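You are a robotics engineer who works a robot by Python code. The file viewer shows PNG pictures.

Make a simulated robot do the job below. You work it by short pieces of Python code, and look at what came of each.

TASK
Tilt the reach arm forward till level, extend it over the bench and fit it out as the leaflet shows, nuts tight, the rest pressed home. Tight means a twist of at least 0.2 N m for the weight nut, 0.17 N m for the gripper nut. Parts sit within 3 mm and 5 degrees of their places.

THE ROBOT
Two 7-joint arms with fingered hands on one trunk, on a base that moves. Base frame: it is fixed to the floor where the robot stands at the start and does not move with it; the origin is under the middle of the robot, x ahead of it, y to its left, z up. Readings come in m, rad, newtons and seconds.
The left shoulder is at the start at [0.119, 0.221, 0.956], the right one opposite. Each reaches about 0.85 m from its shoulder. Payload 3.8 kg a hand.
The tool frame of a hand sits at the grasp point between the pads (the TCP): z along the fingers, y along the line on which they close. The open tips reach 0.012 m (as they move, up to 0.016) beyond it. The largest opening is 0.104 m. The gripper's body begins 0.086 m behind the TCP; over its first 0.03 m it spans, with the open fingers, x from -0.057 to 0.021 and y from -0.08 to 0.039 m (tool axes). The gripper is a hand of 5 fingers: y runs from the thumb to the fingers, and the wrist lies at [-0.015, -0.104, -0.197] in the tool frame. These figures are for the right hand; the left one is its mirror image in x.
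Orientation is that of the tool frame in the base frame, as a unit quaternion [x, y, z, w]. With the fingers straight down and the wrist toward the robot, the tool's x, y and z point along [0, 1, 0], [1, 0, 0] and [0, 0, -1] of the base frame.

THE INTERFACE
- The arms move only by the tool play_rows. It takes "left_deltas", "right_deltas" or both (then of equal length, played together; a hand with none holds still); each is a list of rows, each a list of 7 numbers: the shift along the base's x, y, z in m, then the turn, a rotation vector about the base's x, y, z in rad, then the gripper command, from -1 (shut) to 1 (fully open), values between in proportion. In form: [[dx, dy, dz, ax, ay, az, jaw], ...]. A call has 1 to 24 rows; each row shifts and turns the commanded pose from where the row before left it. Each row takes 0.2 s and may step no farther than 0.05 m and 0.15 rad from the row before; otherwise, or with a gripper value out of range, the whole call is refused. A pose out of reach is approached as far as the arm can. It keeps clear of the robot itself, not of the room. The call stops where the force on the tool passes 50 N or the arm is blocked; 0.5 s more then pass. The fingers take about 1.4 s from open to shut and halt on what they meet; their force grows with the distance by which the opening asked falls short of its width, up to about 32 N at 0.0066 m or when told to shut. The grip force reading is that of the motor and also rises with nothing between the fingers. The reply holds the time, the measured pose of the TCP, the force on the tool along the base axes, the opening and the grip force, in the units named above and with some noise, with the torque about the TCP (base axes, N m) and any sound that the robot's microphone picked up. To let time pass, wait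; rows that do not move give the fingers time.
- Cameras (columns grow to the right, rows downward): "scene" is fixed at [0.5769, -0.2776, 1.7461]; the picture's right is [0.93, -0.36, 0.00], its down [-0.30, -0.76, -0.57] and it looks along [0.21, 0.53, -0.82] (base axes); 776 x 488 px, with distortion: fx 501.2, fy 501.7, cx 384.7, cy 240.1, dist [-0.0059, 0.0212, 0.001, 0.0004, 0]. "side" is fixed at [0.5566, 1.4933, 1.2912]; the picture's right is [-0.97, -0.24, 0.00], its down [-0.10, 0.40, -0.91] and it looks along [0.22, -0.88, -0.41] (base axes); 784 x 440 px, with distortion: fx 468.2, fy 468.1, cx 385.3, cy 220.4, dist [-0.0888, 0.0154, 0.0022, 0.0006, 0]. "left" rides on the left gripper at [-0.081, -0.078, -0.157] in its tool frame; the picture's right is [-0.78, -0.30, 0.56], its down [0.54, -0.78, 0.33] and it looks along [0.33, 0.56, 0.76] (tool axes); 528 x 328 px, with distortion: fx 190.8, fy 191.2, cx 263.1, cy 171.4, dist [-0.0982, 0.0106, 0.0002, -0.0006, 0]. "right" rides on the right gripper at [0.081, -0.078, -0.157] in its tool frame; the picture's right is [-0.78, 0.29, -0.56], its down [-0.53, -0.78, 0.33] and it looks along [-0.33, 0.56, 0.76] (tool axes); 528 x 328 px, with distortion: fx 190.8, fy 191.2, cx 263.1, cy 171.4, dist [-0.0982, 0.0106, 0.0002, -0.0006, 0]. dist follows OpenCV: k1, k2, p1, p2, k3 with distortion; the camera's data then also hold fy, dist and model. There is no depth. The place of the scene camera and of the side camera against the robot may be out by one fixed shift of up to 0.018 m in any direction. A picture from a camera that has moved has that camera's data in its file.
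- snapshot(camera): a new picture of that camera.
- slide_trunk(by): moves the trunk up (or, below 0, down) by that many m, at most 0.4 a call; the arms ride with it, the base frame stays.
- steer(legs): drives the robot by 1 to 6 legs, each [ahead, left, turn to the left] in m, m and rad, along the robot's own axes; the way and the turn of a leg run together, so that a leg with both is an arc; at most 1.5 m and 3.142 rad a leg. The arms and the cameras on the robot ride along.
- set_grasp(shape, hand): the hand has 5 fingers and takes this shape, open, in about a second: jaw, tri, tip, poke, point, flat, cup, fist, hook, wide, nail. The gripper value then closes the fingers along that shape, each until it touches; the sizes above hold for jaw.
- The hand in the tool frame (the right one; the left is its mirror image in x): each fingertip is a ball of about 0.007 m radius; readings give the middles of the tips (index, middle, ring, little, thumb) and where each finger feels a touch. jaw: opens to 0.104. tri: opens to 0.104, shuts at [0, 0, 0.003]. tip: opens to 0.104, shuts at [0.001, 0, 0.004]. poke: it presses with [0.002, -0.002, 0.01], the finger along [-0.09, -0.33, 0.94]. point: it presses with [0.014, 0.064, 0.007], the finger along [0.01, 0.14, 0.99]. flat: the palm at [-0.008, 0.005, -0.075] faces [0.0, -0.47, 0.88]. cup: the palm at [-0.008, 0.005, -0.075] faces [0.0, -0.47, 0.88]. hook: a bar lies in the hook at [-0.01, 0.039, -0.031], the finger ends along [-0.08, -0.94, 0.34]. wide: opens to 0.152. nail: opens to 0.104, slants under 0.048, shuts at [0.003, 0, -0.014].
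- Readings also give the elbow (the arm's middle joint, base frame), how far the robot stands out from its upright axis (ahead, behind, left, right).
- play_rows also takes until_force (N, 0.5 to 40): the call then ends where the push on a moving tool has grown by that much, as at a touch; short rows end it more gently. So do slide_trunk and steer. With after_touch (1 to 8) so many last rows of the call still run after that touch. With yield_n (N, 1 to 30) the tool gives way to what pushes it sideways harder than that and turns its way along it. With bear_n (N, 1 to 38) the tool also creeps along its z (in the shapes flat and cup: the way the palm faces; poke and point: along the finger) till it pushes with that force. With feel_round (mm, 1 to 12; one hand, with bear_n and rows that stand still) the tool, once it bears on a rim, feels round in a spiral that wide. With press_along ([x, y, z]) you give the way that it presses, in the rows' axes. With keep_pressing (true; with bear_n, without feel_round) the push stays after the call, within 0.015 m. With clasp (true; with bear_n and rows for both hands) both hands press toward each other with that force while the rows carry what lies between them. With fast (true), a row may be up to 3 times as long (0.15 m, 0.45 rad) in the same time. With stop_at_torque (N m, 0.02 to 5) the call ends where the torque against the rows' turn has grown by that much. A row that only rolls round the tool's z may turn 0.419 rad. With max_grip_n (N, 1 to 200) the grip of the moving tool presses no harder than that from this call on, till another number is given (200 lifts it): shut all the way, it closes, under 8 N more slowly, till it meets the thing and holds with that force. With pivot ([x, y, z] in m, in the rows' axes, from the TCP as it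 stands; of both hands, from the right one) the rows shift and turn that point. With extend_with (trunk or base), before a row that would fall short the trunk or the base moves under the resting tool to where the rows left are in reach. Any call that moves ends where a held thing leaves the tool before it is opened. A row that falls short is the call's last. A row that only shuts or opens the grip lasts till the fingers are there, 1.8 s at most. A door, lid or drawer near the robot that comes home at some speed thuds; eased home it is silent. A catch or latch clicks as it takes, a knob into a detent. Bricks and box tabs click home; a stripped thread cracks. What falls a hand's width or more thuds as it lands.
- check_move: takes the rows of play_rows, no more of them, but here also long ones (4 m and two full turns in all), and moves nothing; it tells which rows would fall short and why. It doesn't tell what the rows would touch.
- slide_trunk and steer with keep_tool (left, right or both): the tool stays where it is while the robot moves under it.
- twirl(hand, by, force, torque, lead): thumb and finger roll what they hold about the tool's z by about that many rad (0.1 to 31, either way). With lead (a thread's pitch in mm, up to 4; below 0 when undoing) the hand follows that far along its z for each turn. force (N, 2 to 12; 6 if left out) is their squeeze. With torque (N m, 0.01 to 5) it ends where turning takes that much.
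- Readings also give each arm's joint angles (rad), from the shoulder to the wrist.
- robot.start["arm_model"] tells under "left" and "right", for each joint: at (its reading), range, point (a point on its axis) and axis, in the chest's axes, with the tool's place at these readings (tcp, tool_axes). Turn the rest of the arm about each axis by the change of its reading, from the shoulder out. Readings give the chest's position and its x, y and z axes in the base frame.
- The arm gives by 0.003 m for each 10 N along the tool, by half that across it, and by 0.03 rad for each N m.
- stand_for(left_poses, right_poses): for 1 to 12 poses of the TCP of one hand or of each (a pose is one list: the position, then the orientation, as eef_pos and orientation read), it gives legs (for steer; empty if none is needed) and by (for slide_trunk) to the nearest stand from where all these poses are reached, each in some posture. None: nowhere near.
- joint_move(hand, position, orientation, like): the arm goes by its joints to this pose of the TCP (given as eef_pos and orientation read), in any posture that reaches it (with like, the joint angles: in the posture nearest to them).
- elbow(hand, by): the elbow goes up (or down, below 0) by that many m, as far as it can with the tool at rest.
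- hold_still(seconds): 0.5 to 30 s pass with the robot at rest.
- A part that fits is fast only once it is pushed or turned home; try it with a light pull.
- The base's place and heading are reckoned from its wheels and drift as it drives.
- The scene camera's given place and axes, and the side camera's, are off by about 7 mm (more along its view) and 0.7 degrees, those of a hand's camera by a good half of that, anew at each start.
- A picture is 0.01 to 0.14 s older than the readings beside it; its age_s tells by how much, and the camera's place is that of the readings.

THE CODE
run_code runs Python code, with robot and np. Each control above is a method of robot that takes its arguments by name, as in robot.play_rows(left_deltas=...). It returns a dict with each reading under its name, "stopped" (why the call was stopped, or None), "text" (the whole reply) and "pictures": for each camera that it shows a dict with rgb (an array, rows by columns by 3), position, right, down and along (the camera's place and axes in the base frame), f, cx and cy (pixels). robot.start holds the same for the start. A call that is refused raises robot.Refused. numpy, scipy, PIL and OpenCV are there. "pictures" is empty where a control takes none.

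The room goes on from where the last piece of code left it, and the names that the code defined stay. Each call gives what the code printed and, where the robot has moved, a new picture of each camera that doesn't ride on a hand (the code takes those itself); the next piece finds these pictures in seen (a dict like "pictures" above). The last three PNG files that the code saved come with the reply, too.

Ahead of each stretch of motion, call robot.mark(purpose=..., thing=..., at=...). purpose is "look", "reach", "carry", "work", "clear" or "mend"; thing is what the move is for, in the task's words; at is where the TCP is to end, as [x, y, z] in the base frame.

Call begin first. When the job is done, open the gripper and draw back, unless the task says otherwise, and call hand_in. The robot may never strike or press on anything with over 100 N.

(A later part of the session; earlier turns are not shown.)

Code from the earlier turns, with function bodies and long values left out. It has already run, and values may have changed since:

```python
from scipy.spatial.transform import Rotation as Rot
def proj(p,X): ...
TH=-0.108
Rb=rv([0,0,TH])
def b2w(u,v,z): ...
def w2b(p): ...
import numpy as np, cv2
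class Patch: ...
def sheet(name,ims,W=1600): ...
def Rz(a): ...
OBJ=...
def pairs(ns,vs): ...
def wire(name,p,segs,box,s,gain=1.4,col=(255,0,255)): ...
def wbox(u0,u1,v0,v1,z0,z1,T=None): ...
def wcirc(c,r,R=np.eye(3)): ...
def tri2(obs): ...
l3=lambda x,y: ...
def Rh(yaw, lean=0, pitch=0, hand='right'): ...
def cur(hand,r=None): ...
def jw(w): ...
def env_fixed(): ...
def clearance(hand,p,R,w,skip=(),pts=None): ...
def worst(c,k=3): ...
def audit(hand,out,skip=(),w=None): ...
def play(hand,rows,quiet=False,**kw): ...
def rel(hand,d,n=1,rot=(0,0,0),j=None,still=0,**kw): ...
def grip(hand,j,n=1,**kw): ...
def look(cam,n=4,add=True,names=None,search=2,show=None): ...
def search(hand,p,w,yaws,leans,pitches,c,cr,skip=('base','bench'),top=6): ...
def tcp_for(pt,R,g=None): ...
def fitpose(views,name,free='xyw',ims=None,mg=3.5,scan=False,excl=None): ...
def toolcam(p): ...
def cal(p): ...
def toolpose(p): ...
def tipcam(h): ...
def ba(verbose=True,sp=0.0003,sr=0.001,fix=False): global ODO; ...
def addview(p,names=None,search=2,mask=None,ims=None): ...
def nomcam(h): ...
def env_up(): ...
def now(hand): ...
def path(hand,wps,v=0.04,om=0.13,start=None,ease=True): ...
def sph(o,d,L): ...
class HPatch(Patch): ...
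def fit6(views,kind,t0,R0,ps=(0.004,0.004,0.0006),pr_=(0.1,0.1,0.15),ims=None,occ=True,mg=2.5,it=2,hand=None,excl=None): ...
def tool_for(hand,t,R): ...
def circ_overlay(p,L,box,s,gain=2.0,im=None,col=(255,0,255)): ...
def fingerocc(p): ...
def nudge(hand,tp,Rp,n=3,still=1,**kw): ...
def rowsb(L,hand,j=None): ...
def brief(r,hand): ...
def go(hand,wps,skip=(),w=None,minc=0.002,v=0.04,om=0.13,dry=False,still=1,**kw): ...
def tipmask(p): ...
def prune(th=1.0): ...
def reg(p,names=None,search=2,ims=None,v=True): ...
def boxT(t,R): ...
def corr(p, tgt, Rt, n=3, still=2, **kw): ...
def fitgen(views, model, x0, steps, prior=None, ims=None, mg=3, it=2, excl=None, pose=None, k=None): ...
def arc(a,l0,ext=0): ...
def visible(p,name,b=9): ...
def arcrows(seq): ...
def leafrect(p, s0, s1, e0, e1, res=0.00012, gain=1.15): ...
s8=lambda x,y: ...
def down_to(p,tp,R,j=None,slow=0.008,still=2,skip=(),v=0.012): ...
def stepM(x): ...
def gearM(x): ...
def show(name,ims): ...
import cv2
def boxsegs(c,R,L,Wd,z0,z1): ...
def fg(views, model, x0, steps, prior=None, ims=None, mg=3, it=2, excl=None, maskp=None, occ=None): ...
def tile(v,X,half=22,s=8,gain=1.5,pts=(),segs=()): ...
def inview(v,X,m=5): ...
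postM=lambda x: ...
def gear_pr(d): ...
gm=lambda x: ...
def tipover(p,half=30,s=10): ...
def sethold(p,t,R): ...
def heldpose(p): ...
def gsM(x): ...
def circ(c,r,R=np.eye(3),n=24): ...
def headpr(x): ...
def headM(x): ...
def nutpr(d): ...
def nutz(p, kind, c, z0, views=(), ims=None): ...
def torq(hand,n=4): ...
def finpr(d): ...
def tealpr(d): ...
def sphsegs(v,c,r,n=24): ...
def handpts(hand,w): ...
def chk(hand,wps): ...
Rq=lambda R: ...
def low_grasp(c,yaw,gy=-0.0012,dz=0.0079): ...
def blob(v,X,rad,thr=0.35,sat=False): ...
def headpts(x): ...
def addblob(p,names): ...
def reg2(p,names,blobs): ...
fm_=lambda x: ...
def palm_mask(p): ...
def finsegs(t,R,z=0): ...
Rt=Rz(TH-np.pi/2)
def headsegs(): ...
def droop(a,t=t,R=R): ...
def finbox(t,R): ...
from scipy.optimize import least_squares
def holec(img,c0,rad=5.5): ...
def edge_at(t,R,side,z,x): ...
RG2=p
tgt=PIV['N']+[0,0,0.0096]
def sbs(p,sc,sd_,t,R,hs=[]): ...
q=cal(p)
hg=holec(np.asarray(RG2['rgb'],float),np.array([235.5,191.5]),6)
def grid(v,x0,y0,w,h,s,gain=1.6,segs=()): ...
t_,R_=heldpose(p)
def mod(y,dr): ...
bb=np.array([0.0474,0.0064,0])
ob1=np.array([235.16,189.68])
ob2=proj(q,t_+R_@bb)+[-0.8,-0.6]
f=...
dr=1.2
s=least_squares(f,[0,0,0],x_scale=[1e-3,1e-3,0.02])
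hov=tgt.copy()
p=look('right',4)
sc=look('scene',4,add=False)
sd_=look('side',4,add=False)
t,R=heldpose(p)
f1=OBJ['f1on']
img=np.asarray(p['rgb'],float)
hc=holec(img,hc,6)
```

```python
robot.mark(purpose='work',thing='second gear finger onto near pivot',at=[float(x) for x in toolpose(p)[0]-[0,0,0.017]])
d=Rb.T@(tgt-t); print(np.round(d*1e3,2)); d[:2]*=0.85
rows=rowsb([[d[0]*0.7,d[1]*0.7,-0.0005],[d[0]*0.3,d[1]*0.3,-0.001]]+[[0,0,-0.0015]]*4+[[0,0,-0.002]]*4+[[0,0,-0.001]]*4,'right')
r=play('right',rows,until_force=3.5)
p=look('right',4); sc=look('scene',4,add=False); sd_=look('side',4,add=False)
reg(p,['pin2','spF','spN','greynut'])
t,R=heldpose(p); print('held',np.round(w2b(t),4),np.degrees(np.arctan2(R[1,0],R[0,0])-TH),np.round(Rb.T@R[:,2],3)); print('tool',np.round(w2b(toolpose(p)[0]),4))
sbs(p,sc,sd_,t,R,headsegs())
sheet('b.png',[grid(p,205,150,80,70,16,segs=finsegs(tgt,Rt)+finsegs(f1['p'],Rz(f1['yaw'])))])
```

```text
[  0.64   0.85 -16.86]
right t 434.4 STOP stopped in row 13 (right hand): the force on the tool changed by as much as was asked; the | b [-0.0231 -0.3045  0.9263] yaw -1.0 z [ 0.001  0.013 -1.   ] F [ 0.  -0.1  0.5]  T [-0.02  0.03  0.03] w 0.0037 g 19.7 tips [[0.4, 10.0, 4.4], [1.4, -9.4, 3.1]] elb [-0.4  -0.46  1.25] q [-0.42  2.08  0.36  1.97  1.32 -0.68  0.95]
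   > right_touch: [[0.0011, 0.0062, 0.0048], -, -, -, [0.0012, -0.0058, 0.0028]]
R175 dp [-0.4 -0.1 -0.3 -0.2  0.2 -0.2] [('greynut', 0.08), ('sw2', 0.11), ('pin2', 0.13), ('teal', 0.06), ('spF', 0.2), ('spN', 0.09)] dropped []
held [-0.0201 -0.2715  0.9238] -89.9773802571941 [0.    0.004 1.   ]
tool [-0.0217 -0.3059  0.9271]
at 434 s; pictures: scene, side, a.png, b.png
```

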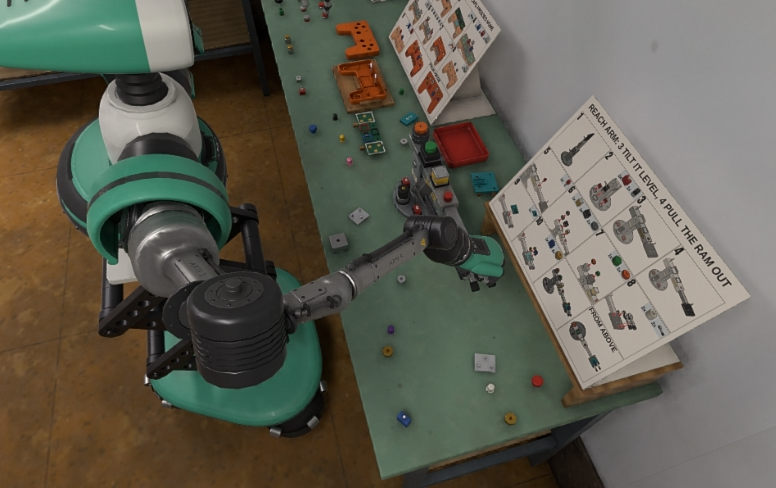

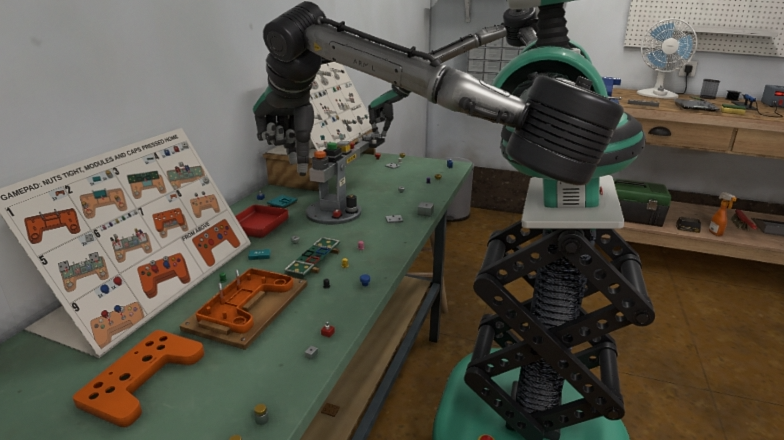

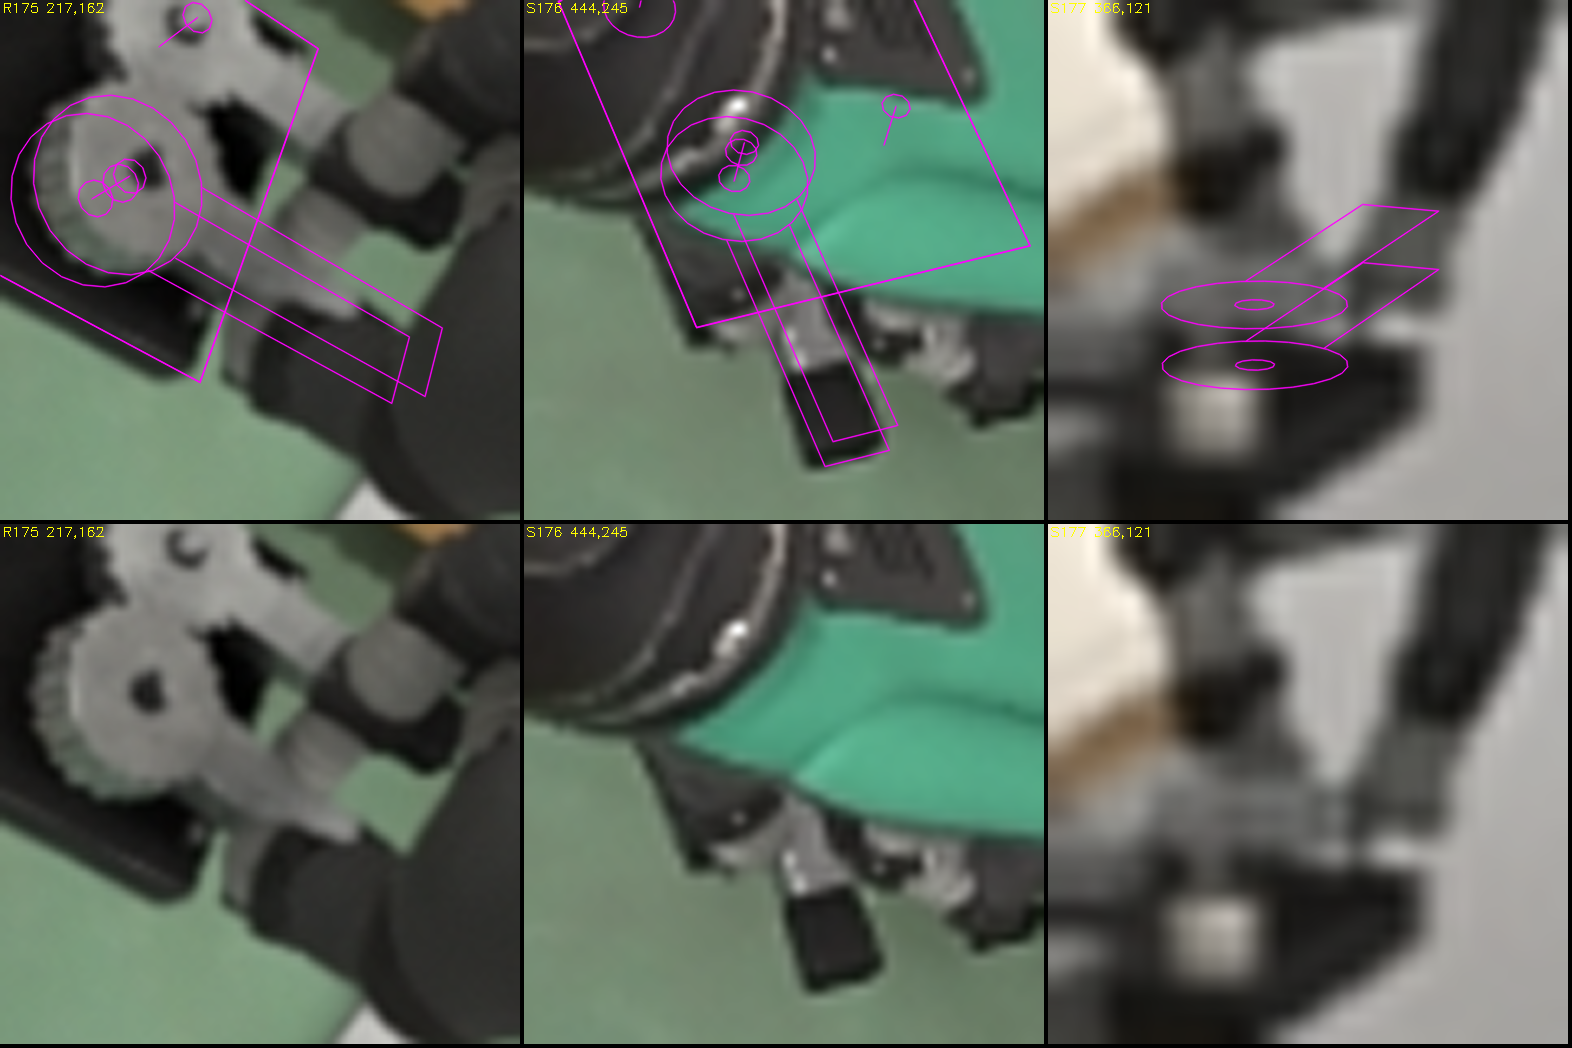

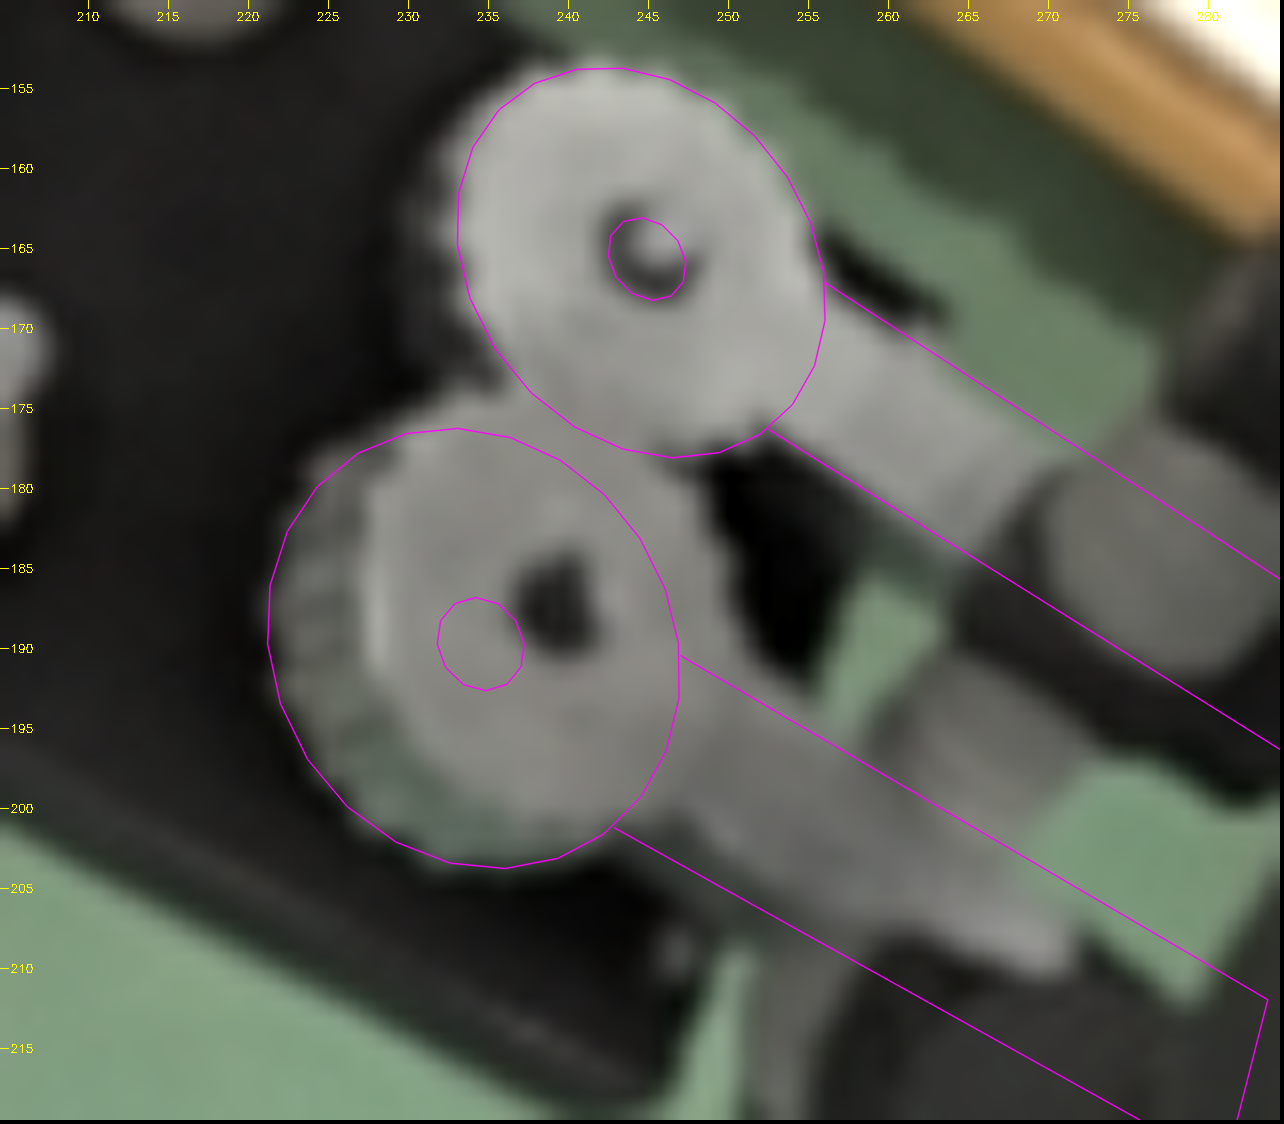

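```python
q=cal(p); img=np.asarray(p['rgb'],float); hc=holec(img,np.array([239.3,187.5]),6); hc=holec(img,hc,6); print(hc)
tt,RR=toolpose(p); t_,R_=heldpose(p)
ob1=hc+[0.4,0]; ob2=np.array([271.8,208.6])
T=[];T2=[]
for dr in (-10,-14,-18,-22):
    def f(y):
        a,B=mod(y,dr); return np.r_[proj(q,a)-ob1,0.5*(proj(q,a+B@bb)-ob2)]
    s=least_squares(f,[0,0,0],x_scale=[1e-3,1e-3,0.02]); a,B=mod(s.x,dr)
    bot=a-B[:,2]*0.0096
    print(dr,np.round(s.x,4),np.round(s.fun,2),'top',np.round(w2b(a),4),'bottom',np.round(w2b(bot),4),np.round(np.degrees(np.arctan2(B[1,0],B[0,0])-TH),1),'underside at s=31',np.round(w2b(bot+B[:,0]*0.031),4))
    T.append(grid(p,215,168,64,48,12,segs=finbox(a,B))); T2+=[grid(sd_,364,124,26,20,15,segs=finbox(a,B))]
    T2+=[grid(sc,460,264,32,32,12,segs=finbox(a,B))]
sheet('a.png',T); sheet('b.png',T2); sheet('c.png',[grid(sd_,358,120,36,28,24,gain=1.5),grid(sc,456,260,40,36,18)])
```

```text
[239.2379 187.5719]
-10 [-0.0013 -0.0008 -0.0949] [-0.12 -0.04  0.3   0.08] top [-0.0184 -0.2731  0.9294] bottom [-0.0183 -0.2715  0.9199] -95.4 underside at s=31 [-0.0211 -0.3019  0.9147]
-14 [-0.0016  0.0001 -0.0728] [ 0.14  0.05 -0.37 -0.09] top [-0.0195 -0.2727  0.9316] bottom [-0.0193 -0.2704  0.9223] -94.1 underside at s=31 [-0.0215 -0.3004  0.9149]
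-18 [-0.002   0.0012 -0.0537] [ 0.43  0.14 -1.13 -0.24] top [-0.0205 -0.2723  0.9338] bottom [-0.0203 -0.2693  0.9246] -93.1 underside at s=31 [-0.0219 -0.2988  0.9152]
-22 [-0.0025  0.0024 -0.0376] [ 0.75  0.22 -1.96 -0.39] top [-0.0215 -0.2719  0.9359] bottom [-0.0213 -0.2683  0.927 ] -92.1 underside at s=31 [-0.0224 -0.2971  0.9155]
at 434 s; pictures: a.png, b.png, c.png
```

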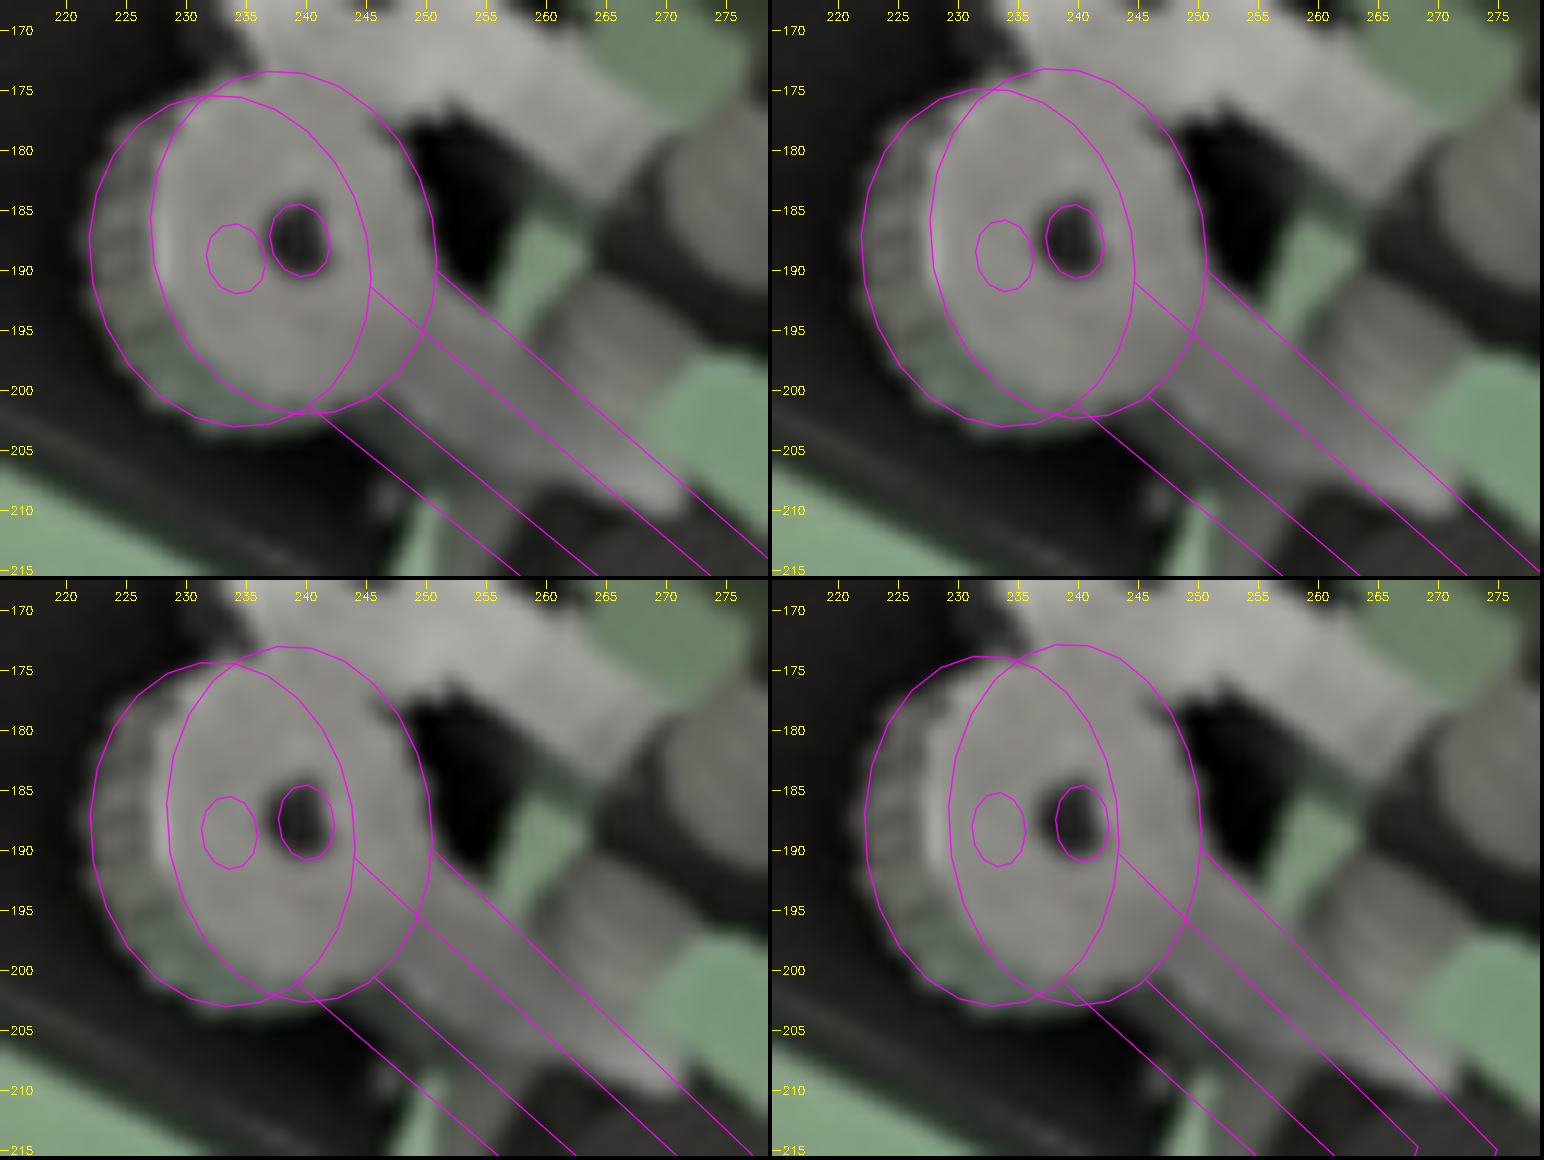

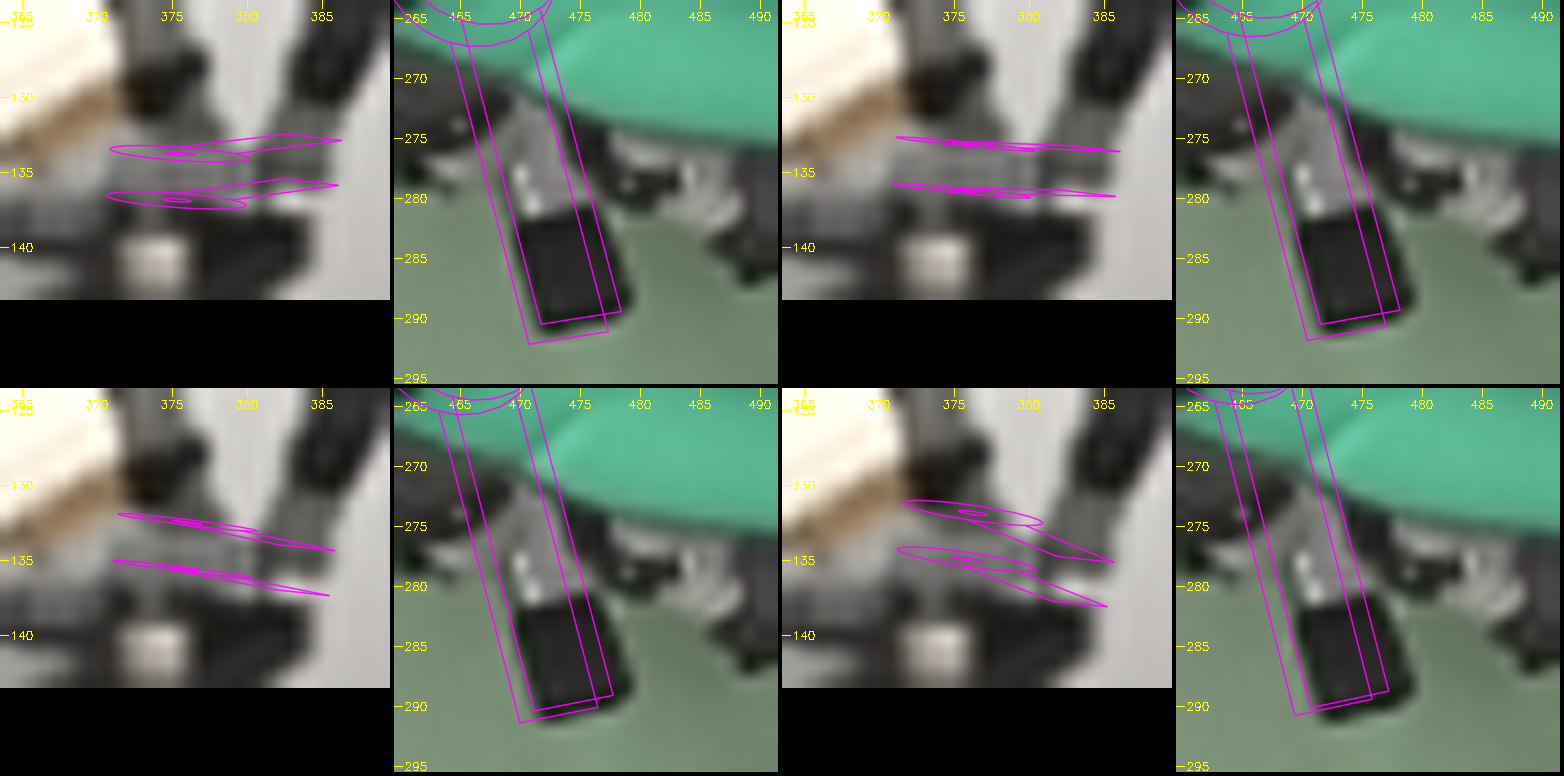

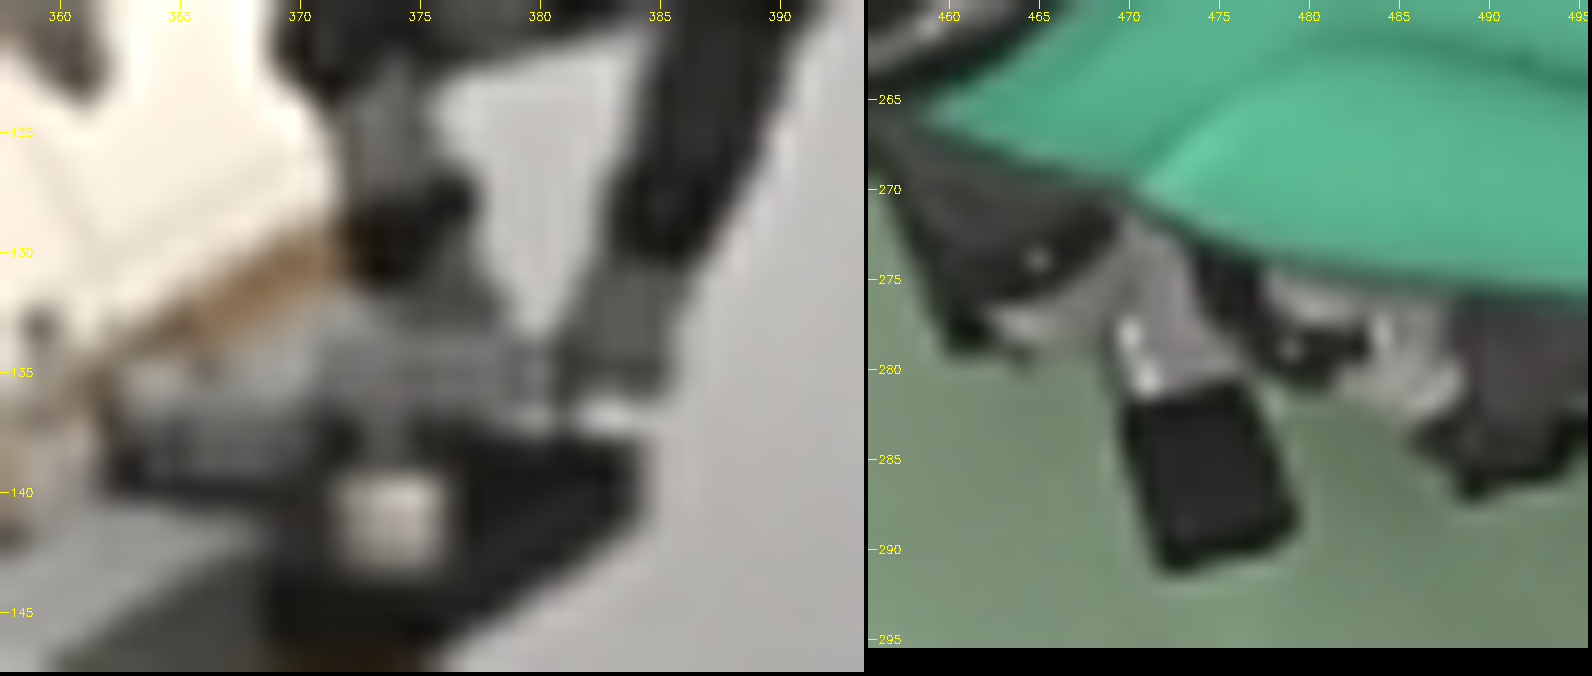

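```python
dr=-13; s=least_squares(f,[0,0,0],x_scale=[1e-3,1e-3,0.02]); t,R=mod(s.x,dr)
c=b2w(-0.0199,-0.2714,0.9235)
# correct the heading to -92.5 about the gear
hd=np.degrees(np.arctan2(R[1,0],R[0,0])-TH); R=Rz(np.radians(-92.6-hd))@R; sethold(p,t,R)
Q=Rt@R.T; w=Rot.from_matrix(Q).as_rotvec(); print(np.degrees(Rb.T@w))
tpn=c+Q@(tt-c)+Rb@np.array([0,-0.0007,0]); print(np.round(Rb.T@(tpn-tt)*1e3,1))
print(worst(clearance('right',tpn-[0,0,0.0085],Q@RR,0.006),5)); print(chk('right',[(cur('right')[0]+tpn-tt,Q@cur('right')[1])]))
robot.mark(purpose='mend',thing='second gear finger, cocked on its pivot',at=[float(a) for a in tpn])
r=rel('right',tpn-tt,5,w,still=2,until_force=5)
p=look('right',4); sc=look('scene',4,add=False); sd_=look('side',4,add=False)
reg(p,['pin2','spF','spN','greynut'])
t,R=heldpose(p); print('held',np.round(w2b(t),4),np.degrees(np.arctan2(R[1,0],R[0,0])-TH),np.round(Rb.T@R[:,2],3)); print('tool',np.round(w2b(toolpose(p)[0]),4))
sbs(p,sc,sd_,t,R,headsegs())
sheet('b.png',[grid(p,205,150,80,70,16,segs=finbox(t,R)+finsegs(f1['p'],Rz(f1['yaw'])))])
```

```text
in tool [ 0.0332  0.0019 -0.0035]
[-12.7853   0.2872   2.5889]
[1.6 0.9 7.5]
[('gN0', 2.7), ('gN1', 3.3), ('headp', 3.4), ('f1arm', 3.6), ('gF0', 5.6)]
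every row is in reach
right fingertips at the last pose, as now bent (base frame): [[0.924, 0.106, 0.931], [0.913, 0.111, 0.994], [0.91, 0.096, 1.004], [0.908, 0.085, 1.012], [0.905, 0.108, 0.932]]
right t 436.2  | b [-0.0219 -0.303   0.9338] yaw 1.3 z [-0.    -0.206 -0.979] F [1.1 0.6 0.3] Fm [ 0.3  0.5 -0.4] T [-0.02 -0.    0.02] w 0.0037 g 20.1 tips [[0.4, 10.0, 4.4], [1.4, -9.4, 3.1]] elb [-0.38 -0.44  1.27] q [-0.44  2.23  0.38  2.    1.22 -0.79  1.02]
   > right_touch: [[0.001, 0.0055, 0.0045], -, -, -, [0.0007, -0.0056, 0.0027]]
R178 dp [ 0.3 -0.8 -0.2 -0.5 -0.3  0.2] [('greynut', 0.09), ('pin2', 0.11), ('spF', 0.11), ('spN', 0.01)] dropped []
held [-0.0192 -0.2707  0.9313] -90.1911368233101 [ 0.002 -0.     1.   ]
tool [-0.0204 -0.304   0.9348]
at 436 s; pictures: scene, side, a.png, b.png
```

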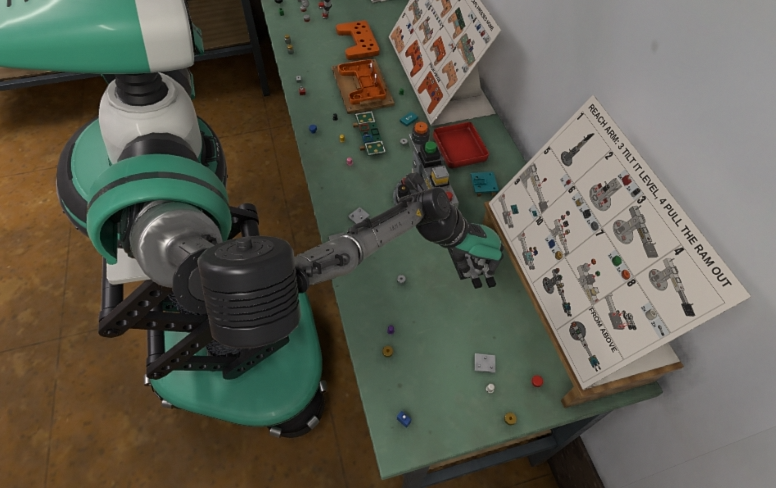

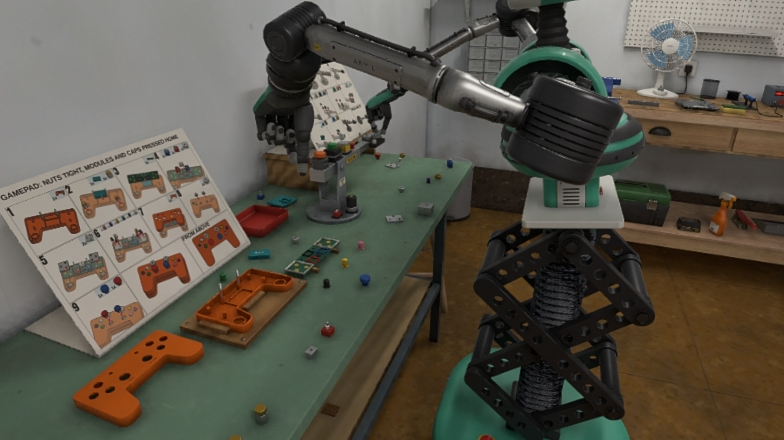

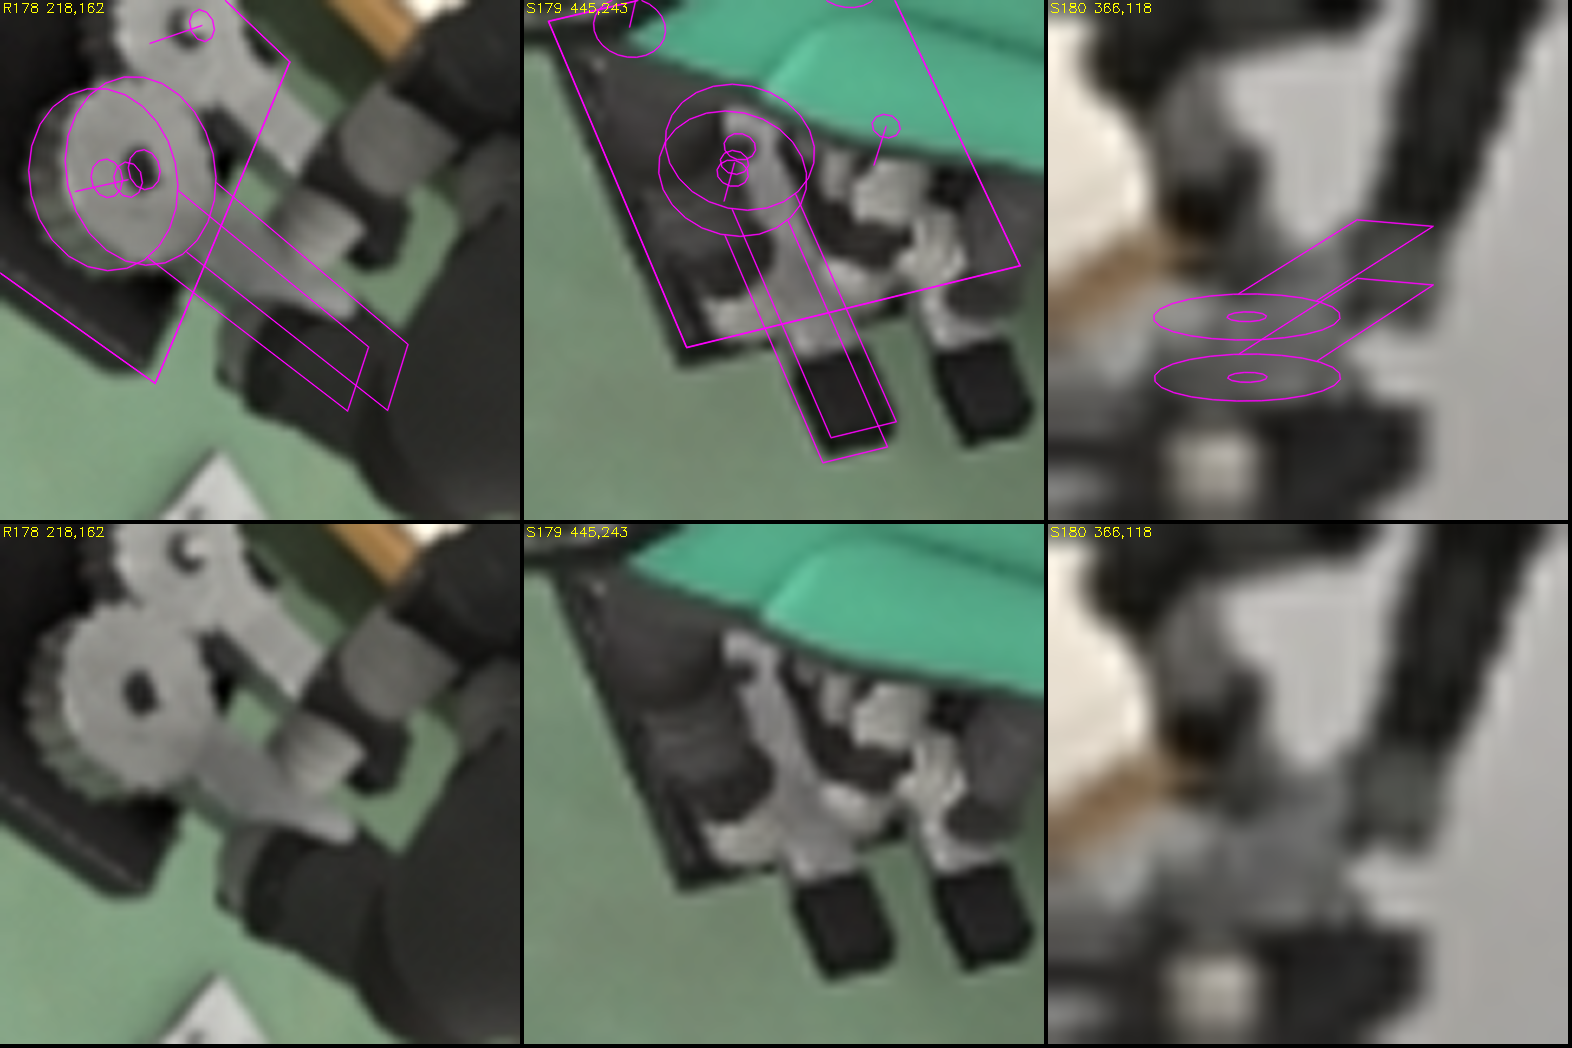

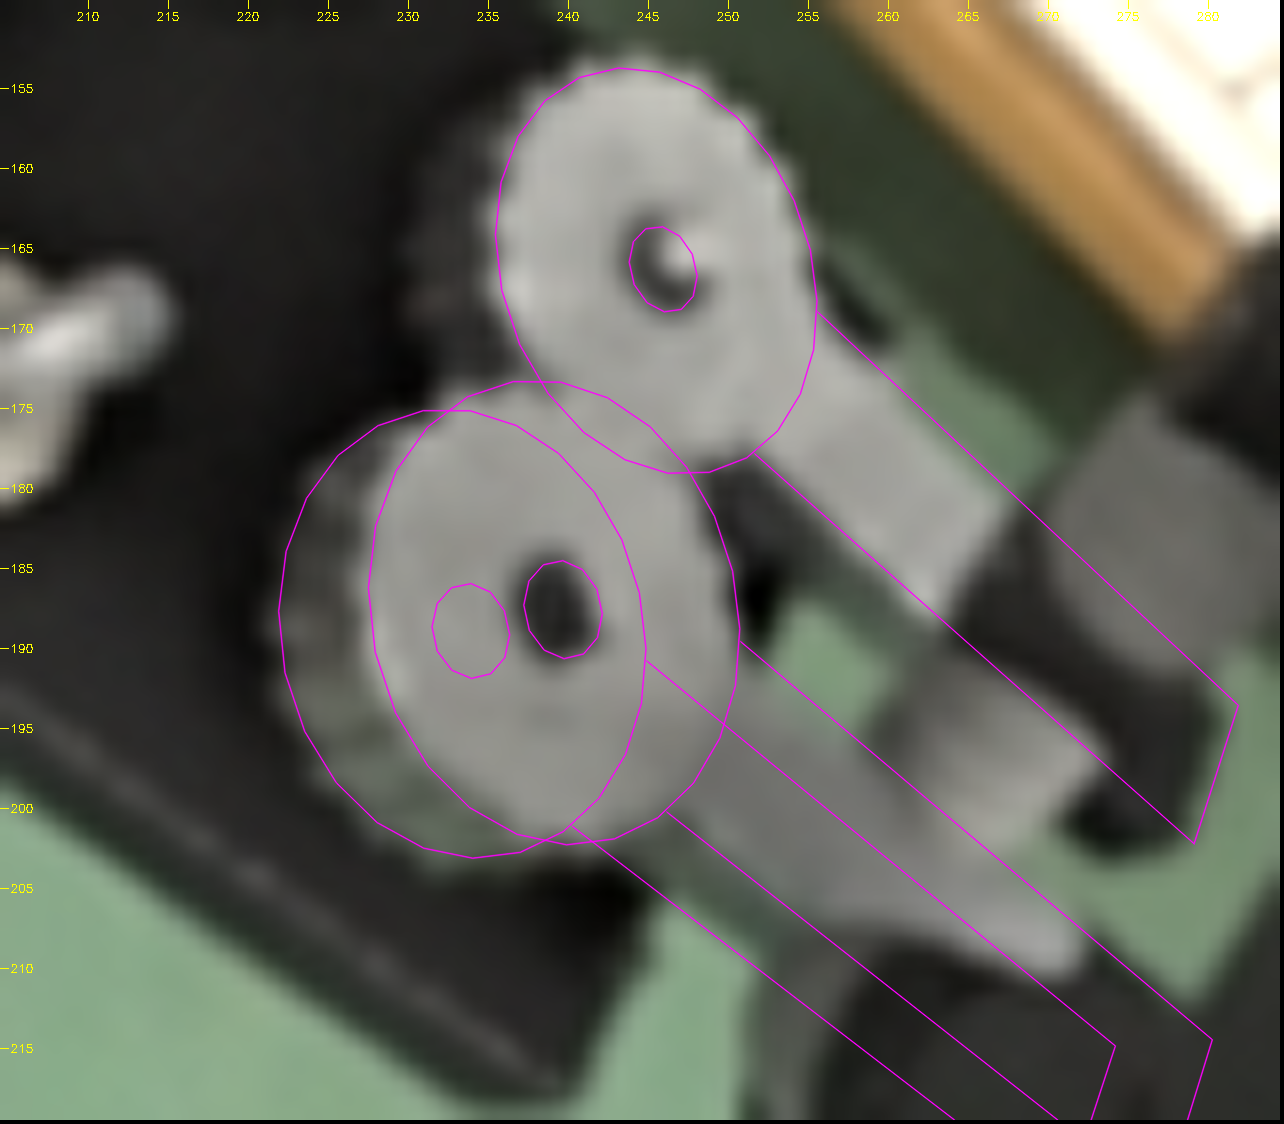

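```python
robot.mark(purpose='work',thing='second gear finger onto near pivot',at=[float(x) for x in toolpose(p)[0]-[0,0,0.009]])
r=play('right',rowsb([[-0.0002,-0.0003,-0.002],[0,0,-0.0025]],'right'),until_force=3)
p=look('right',4); sc=look('scene',4,add=False); sd_=look('side',4,add=False)
reg(p,['pin2','spF','spN','greynut'])
t,R=heldpose(p); print('held',np.round(w2b(t),4),np.degrees(np.arctan2(R[1,0],R[0,0])-TH),np.round(Rb.T@R[:,2],3)); print('tool',np.round(w2b(toolpose(p)[0]),4))
img=np.asarray(p['rgb'],float); hc=holec(img,np.array([239.3,187.5]),6); hc=holec(img,hc,6); print(hc)
sheet('b.png',[grid(p,205,150,80,70,16,segs=finbox(t,R)+finsegs(f1['p'],Rz(f1['yaw'])))])
```

```text
right t 437.1  | b [-0.0209 -0.3044  0.9294] yaw 1.4 z [ 0.001 -0.204 -0.979] F [-0.3  0.7 -0.8]  T [-0.01 -0.02 -0.02] w 0.0036 g 20.0 tips [[0.4, 10.0, 4.4], [1.4, -9.4, 3.1]] elb [-0.37 -0.44  1.27] q [-0.45  2.23  0.38  2.    1.2  -0.78  1.04]
   > right_touch: [[0.0004, 0.0058, 0.0045], -, -, -, [0.0007, -0.006, 0.0029]]
R181 dp [ 0.1 -0.7 -0.3  0.1  0.2 -0.5] [('greynut', 0.16), ('pin2', 0.09), ('spF', 0.09), ('spN', 0.09)] dropped []
held [-0.0189 -0.2712  0.9261] -90.10831849171821 [ 0.002 -0.001  1.   ]
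tool [-0.0199 -0.3044  0.9296]
[239.8646 187.5847]
at 437 s; pictures: scene, side, b.png
```

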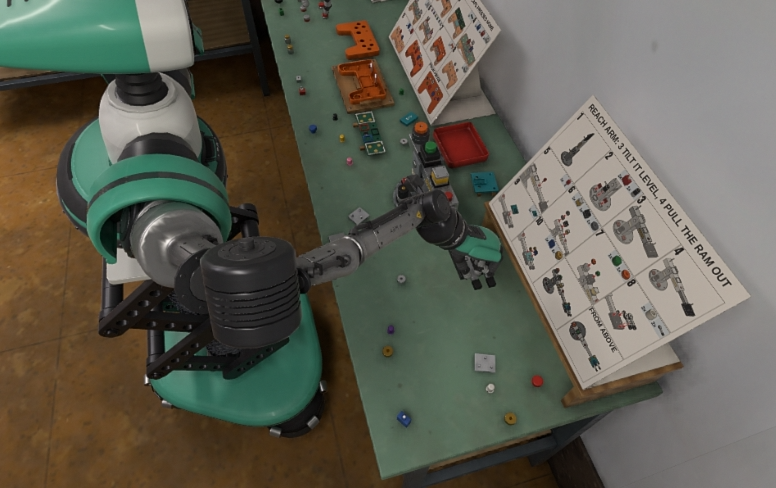

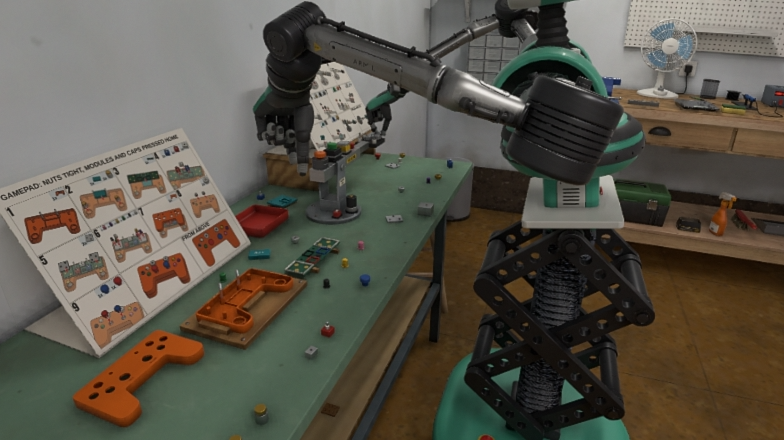

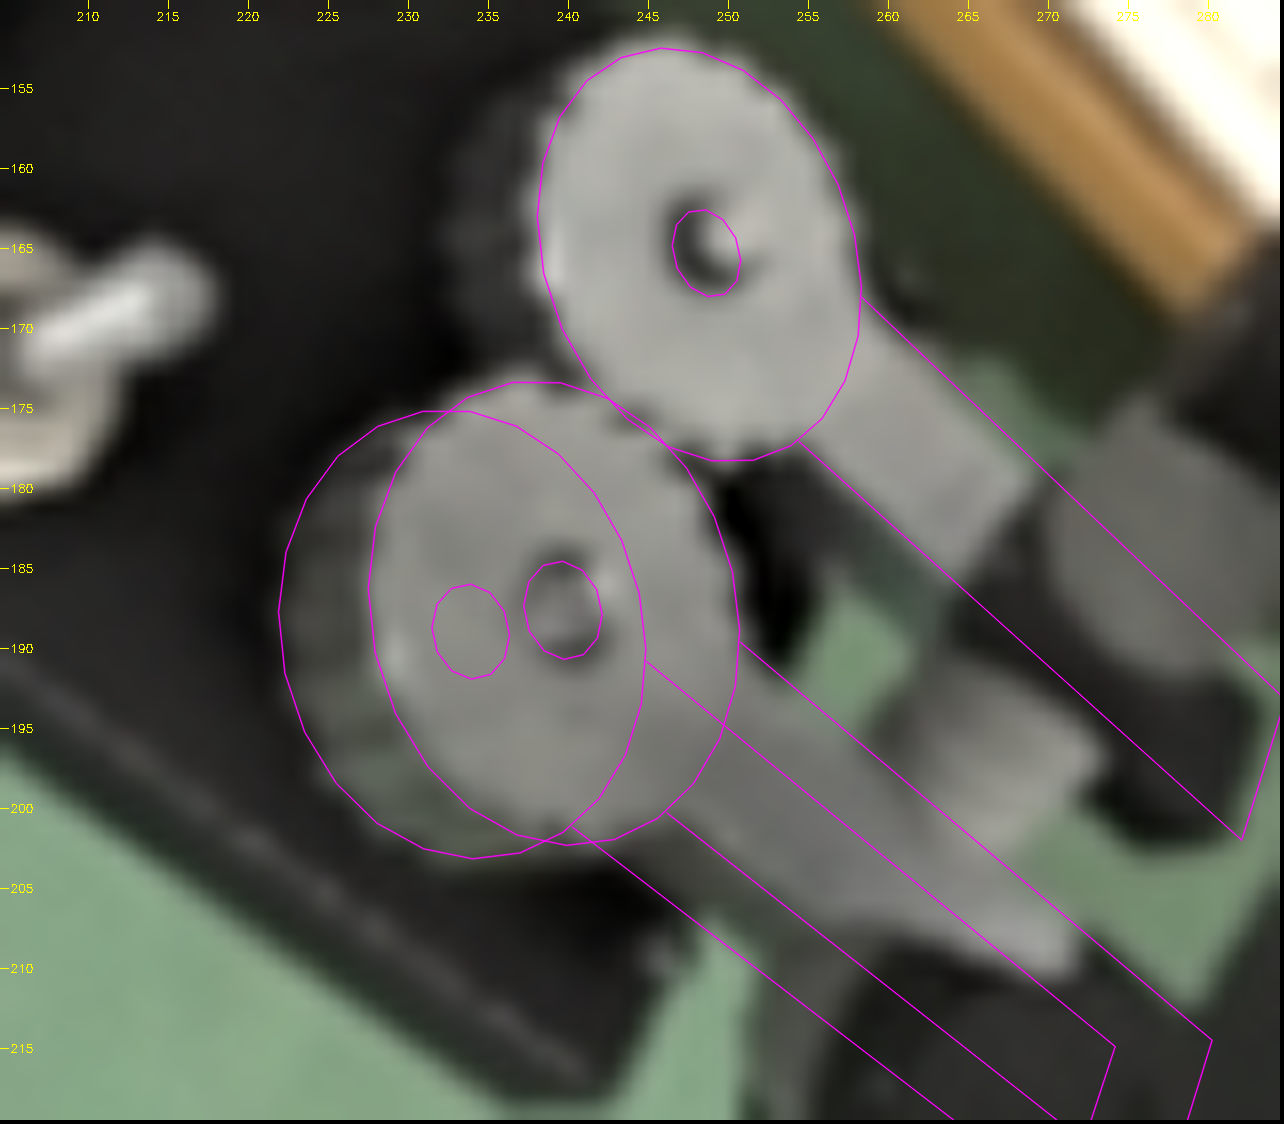

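```python
r=play('right',rowsb([[-0.0003,0,-0.002],[0,0,-0.0012],[0,0,-0.001],[0,0,-0.0008],[0,0,-0.0005]],'right'),until_force=3)
p=look('right',4); sc=look('scene',4,add=False); sd_=look('side',4,add=False)
reg(p,['pin2','spF','spN','greynut'])
t,R=heldpose(p); print('held',np.round(w2b(t),4),np.degrees(np.arctan2(R[1,0],R[0,0])-TH),np.round(Rb.T@R[:,2],3)); print('tool',np.round(w2b(toolpose(p)[0]),4))
sbs(p,sc,sd_,tgt,Rt,headsegs())
sheet('b.png',[grid(p,205,150,80,70,16,segs=finbox(tgt,Rt)+finsegs(f1['p'],Rz(f1['yaw'])))])
```

```text
right t 438.6  | b [-0.0219 -0.3042  0.9254] yaw 1.4 z [ 0.001 -0.204 -0.979] F [1.1 0.8 1.4]  T [ 0.03 -0.03 -0.06] w 0.0036 g 19.8 tips [[0.4, 10.0, 4.4], [1.4, -9.4, 3.1]] elb [-0.37 -0.44  1.27] q [-0.46  2.23  0.38  2.    1.18 -0.78  1.05]
   > right_touch: [[0.0006, 0.0074, 0.0045], -, -, -, [-0.0002, -0.0053, 0.0025]]
R184 dp [ 0.2 -0.1 -0.4  0.3 -0.3 -0.5] [('greynut', 0.16), ('pin2', 0.08), ('spF', 0.06), ('spN', 0.17)] dropped []
held [-0.0202 -0.2711  0.922 ] -90.16335252272332 [ 0.001 -0.002  1.   ]
tool [-0.0213 -0.3043  0.9255]
at 439 s; pictures: scene, side, a.png, b.png
```

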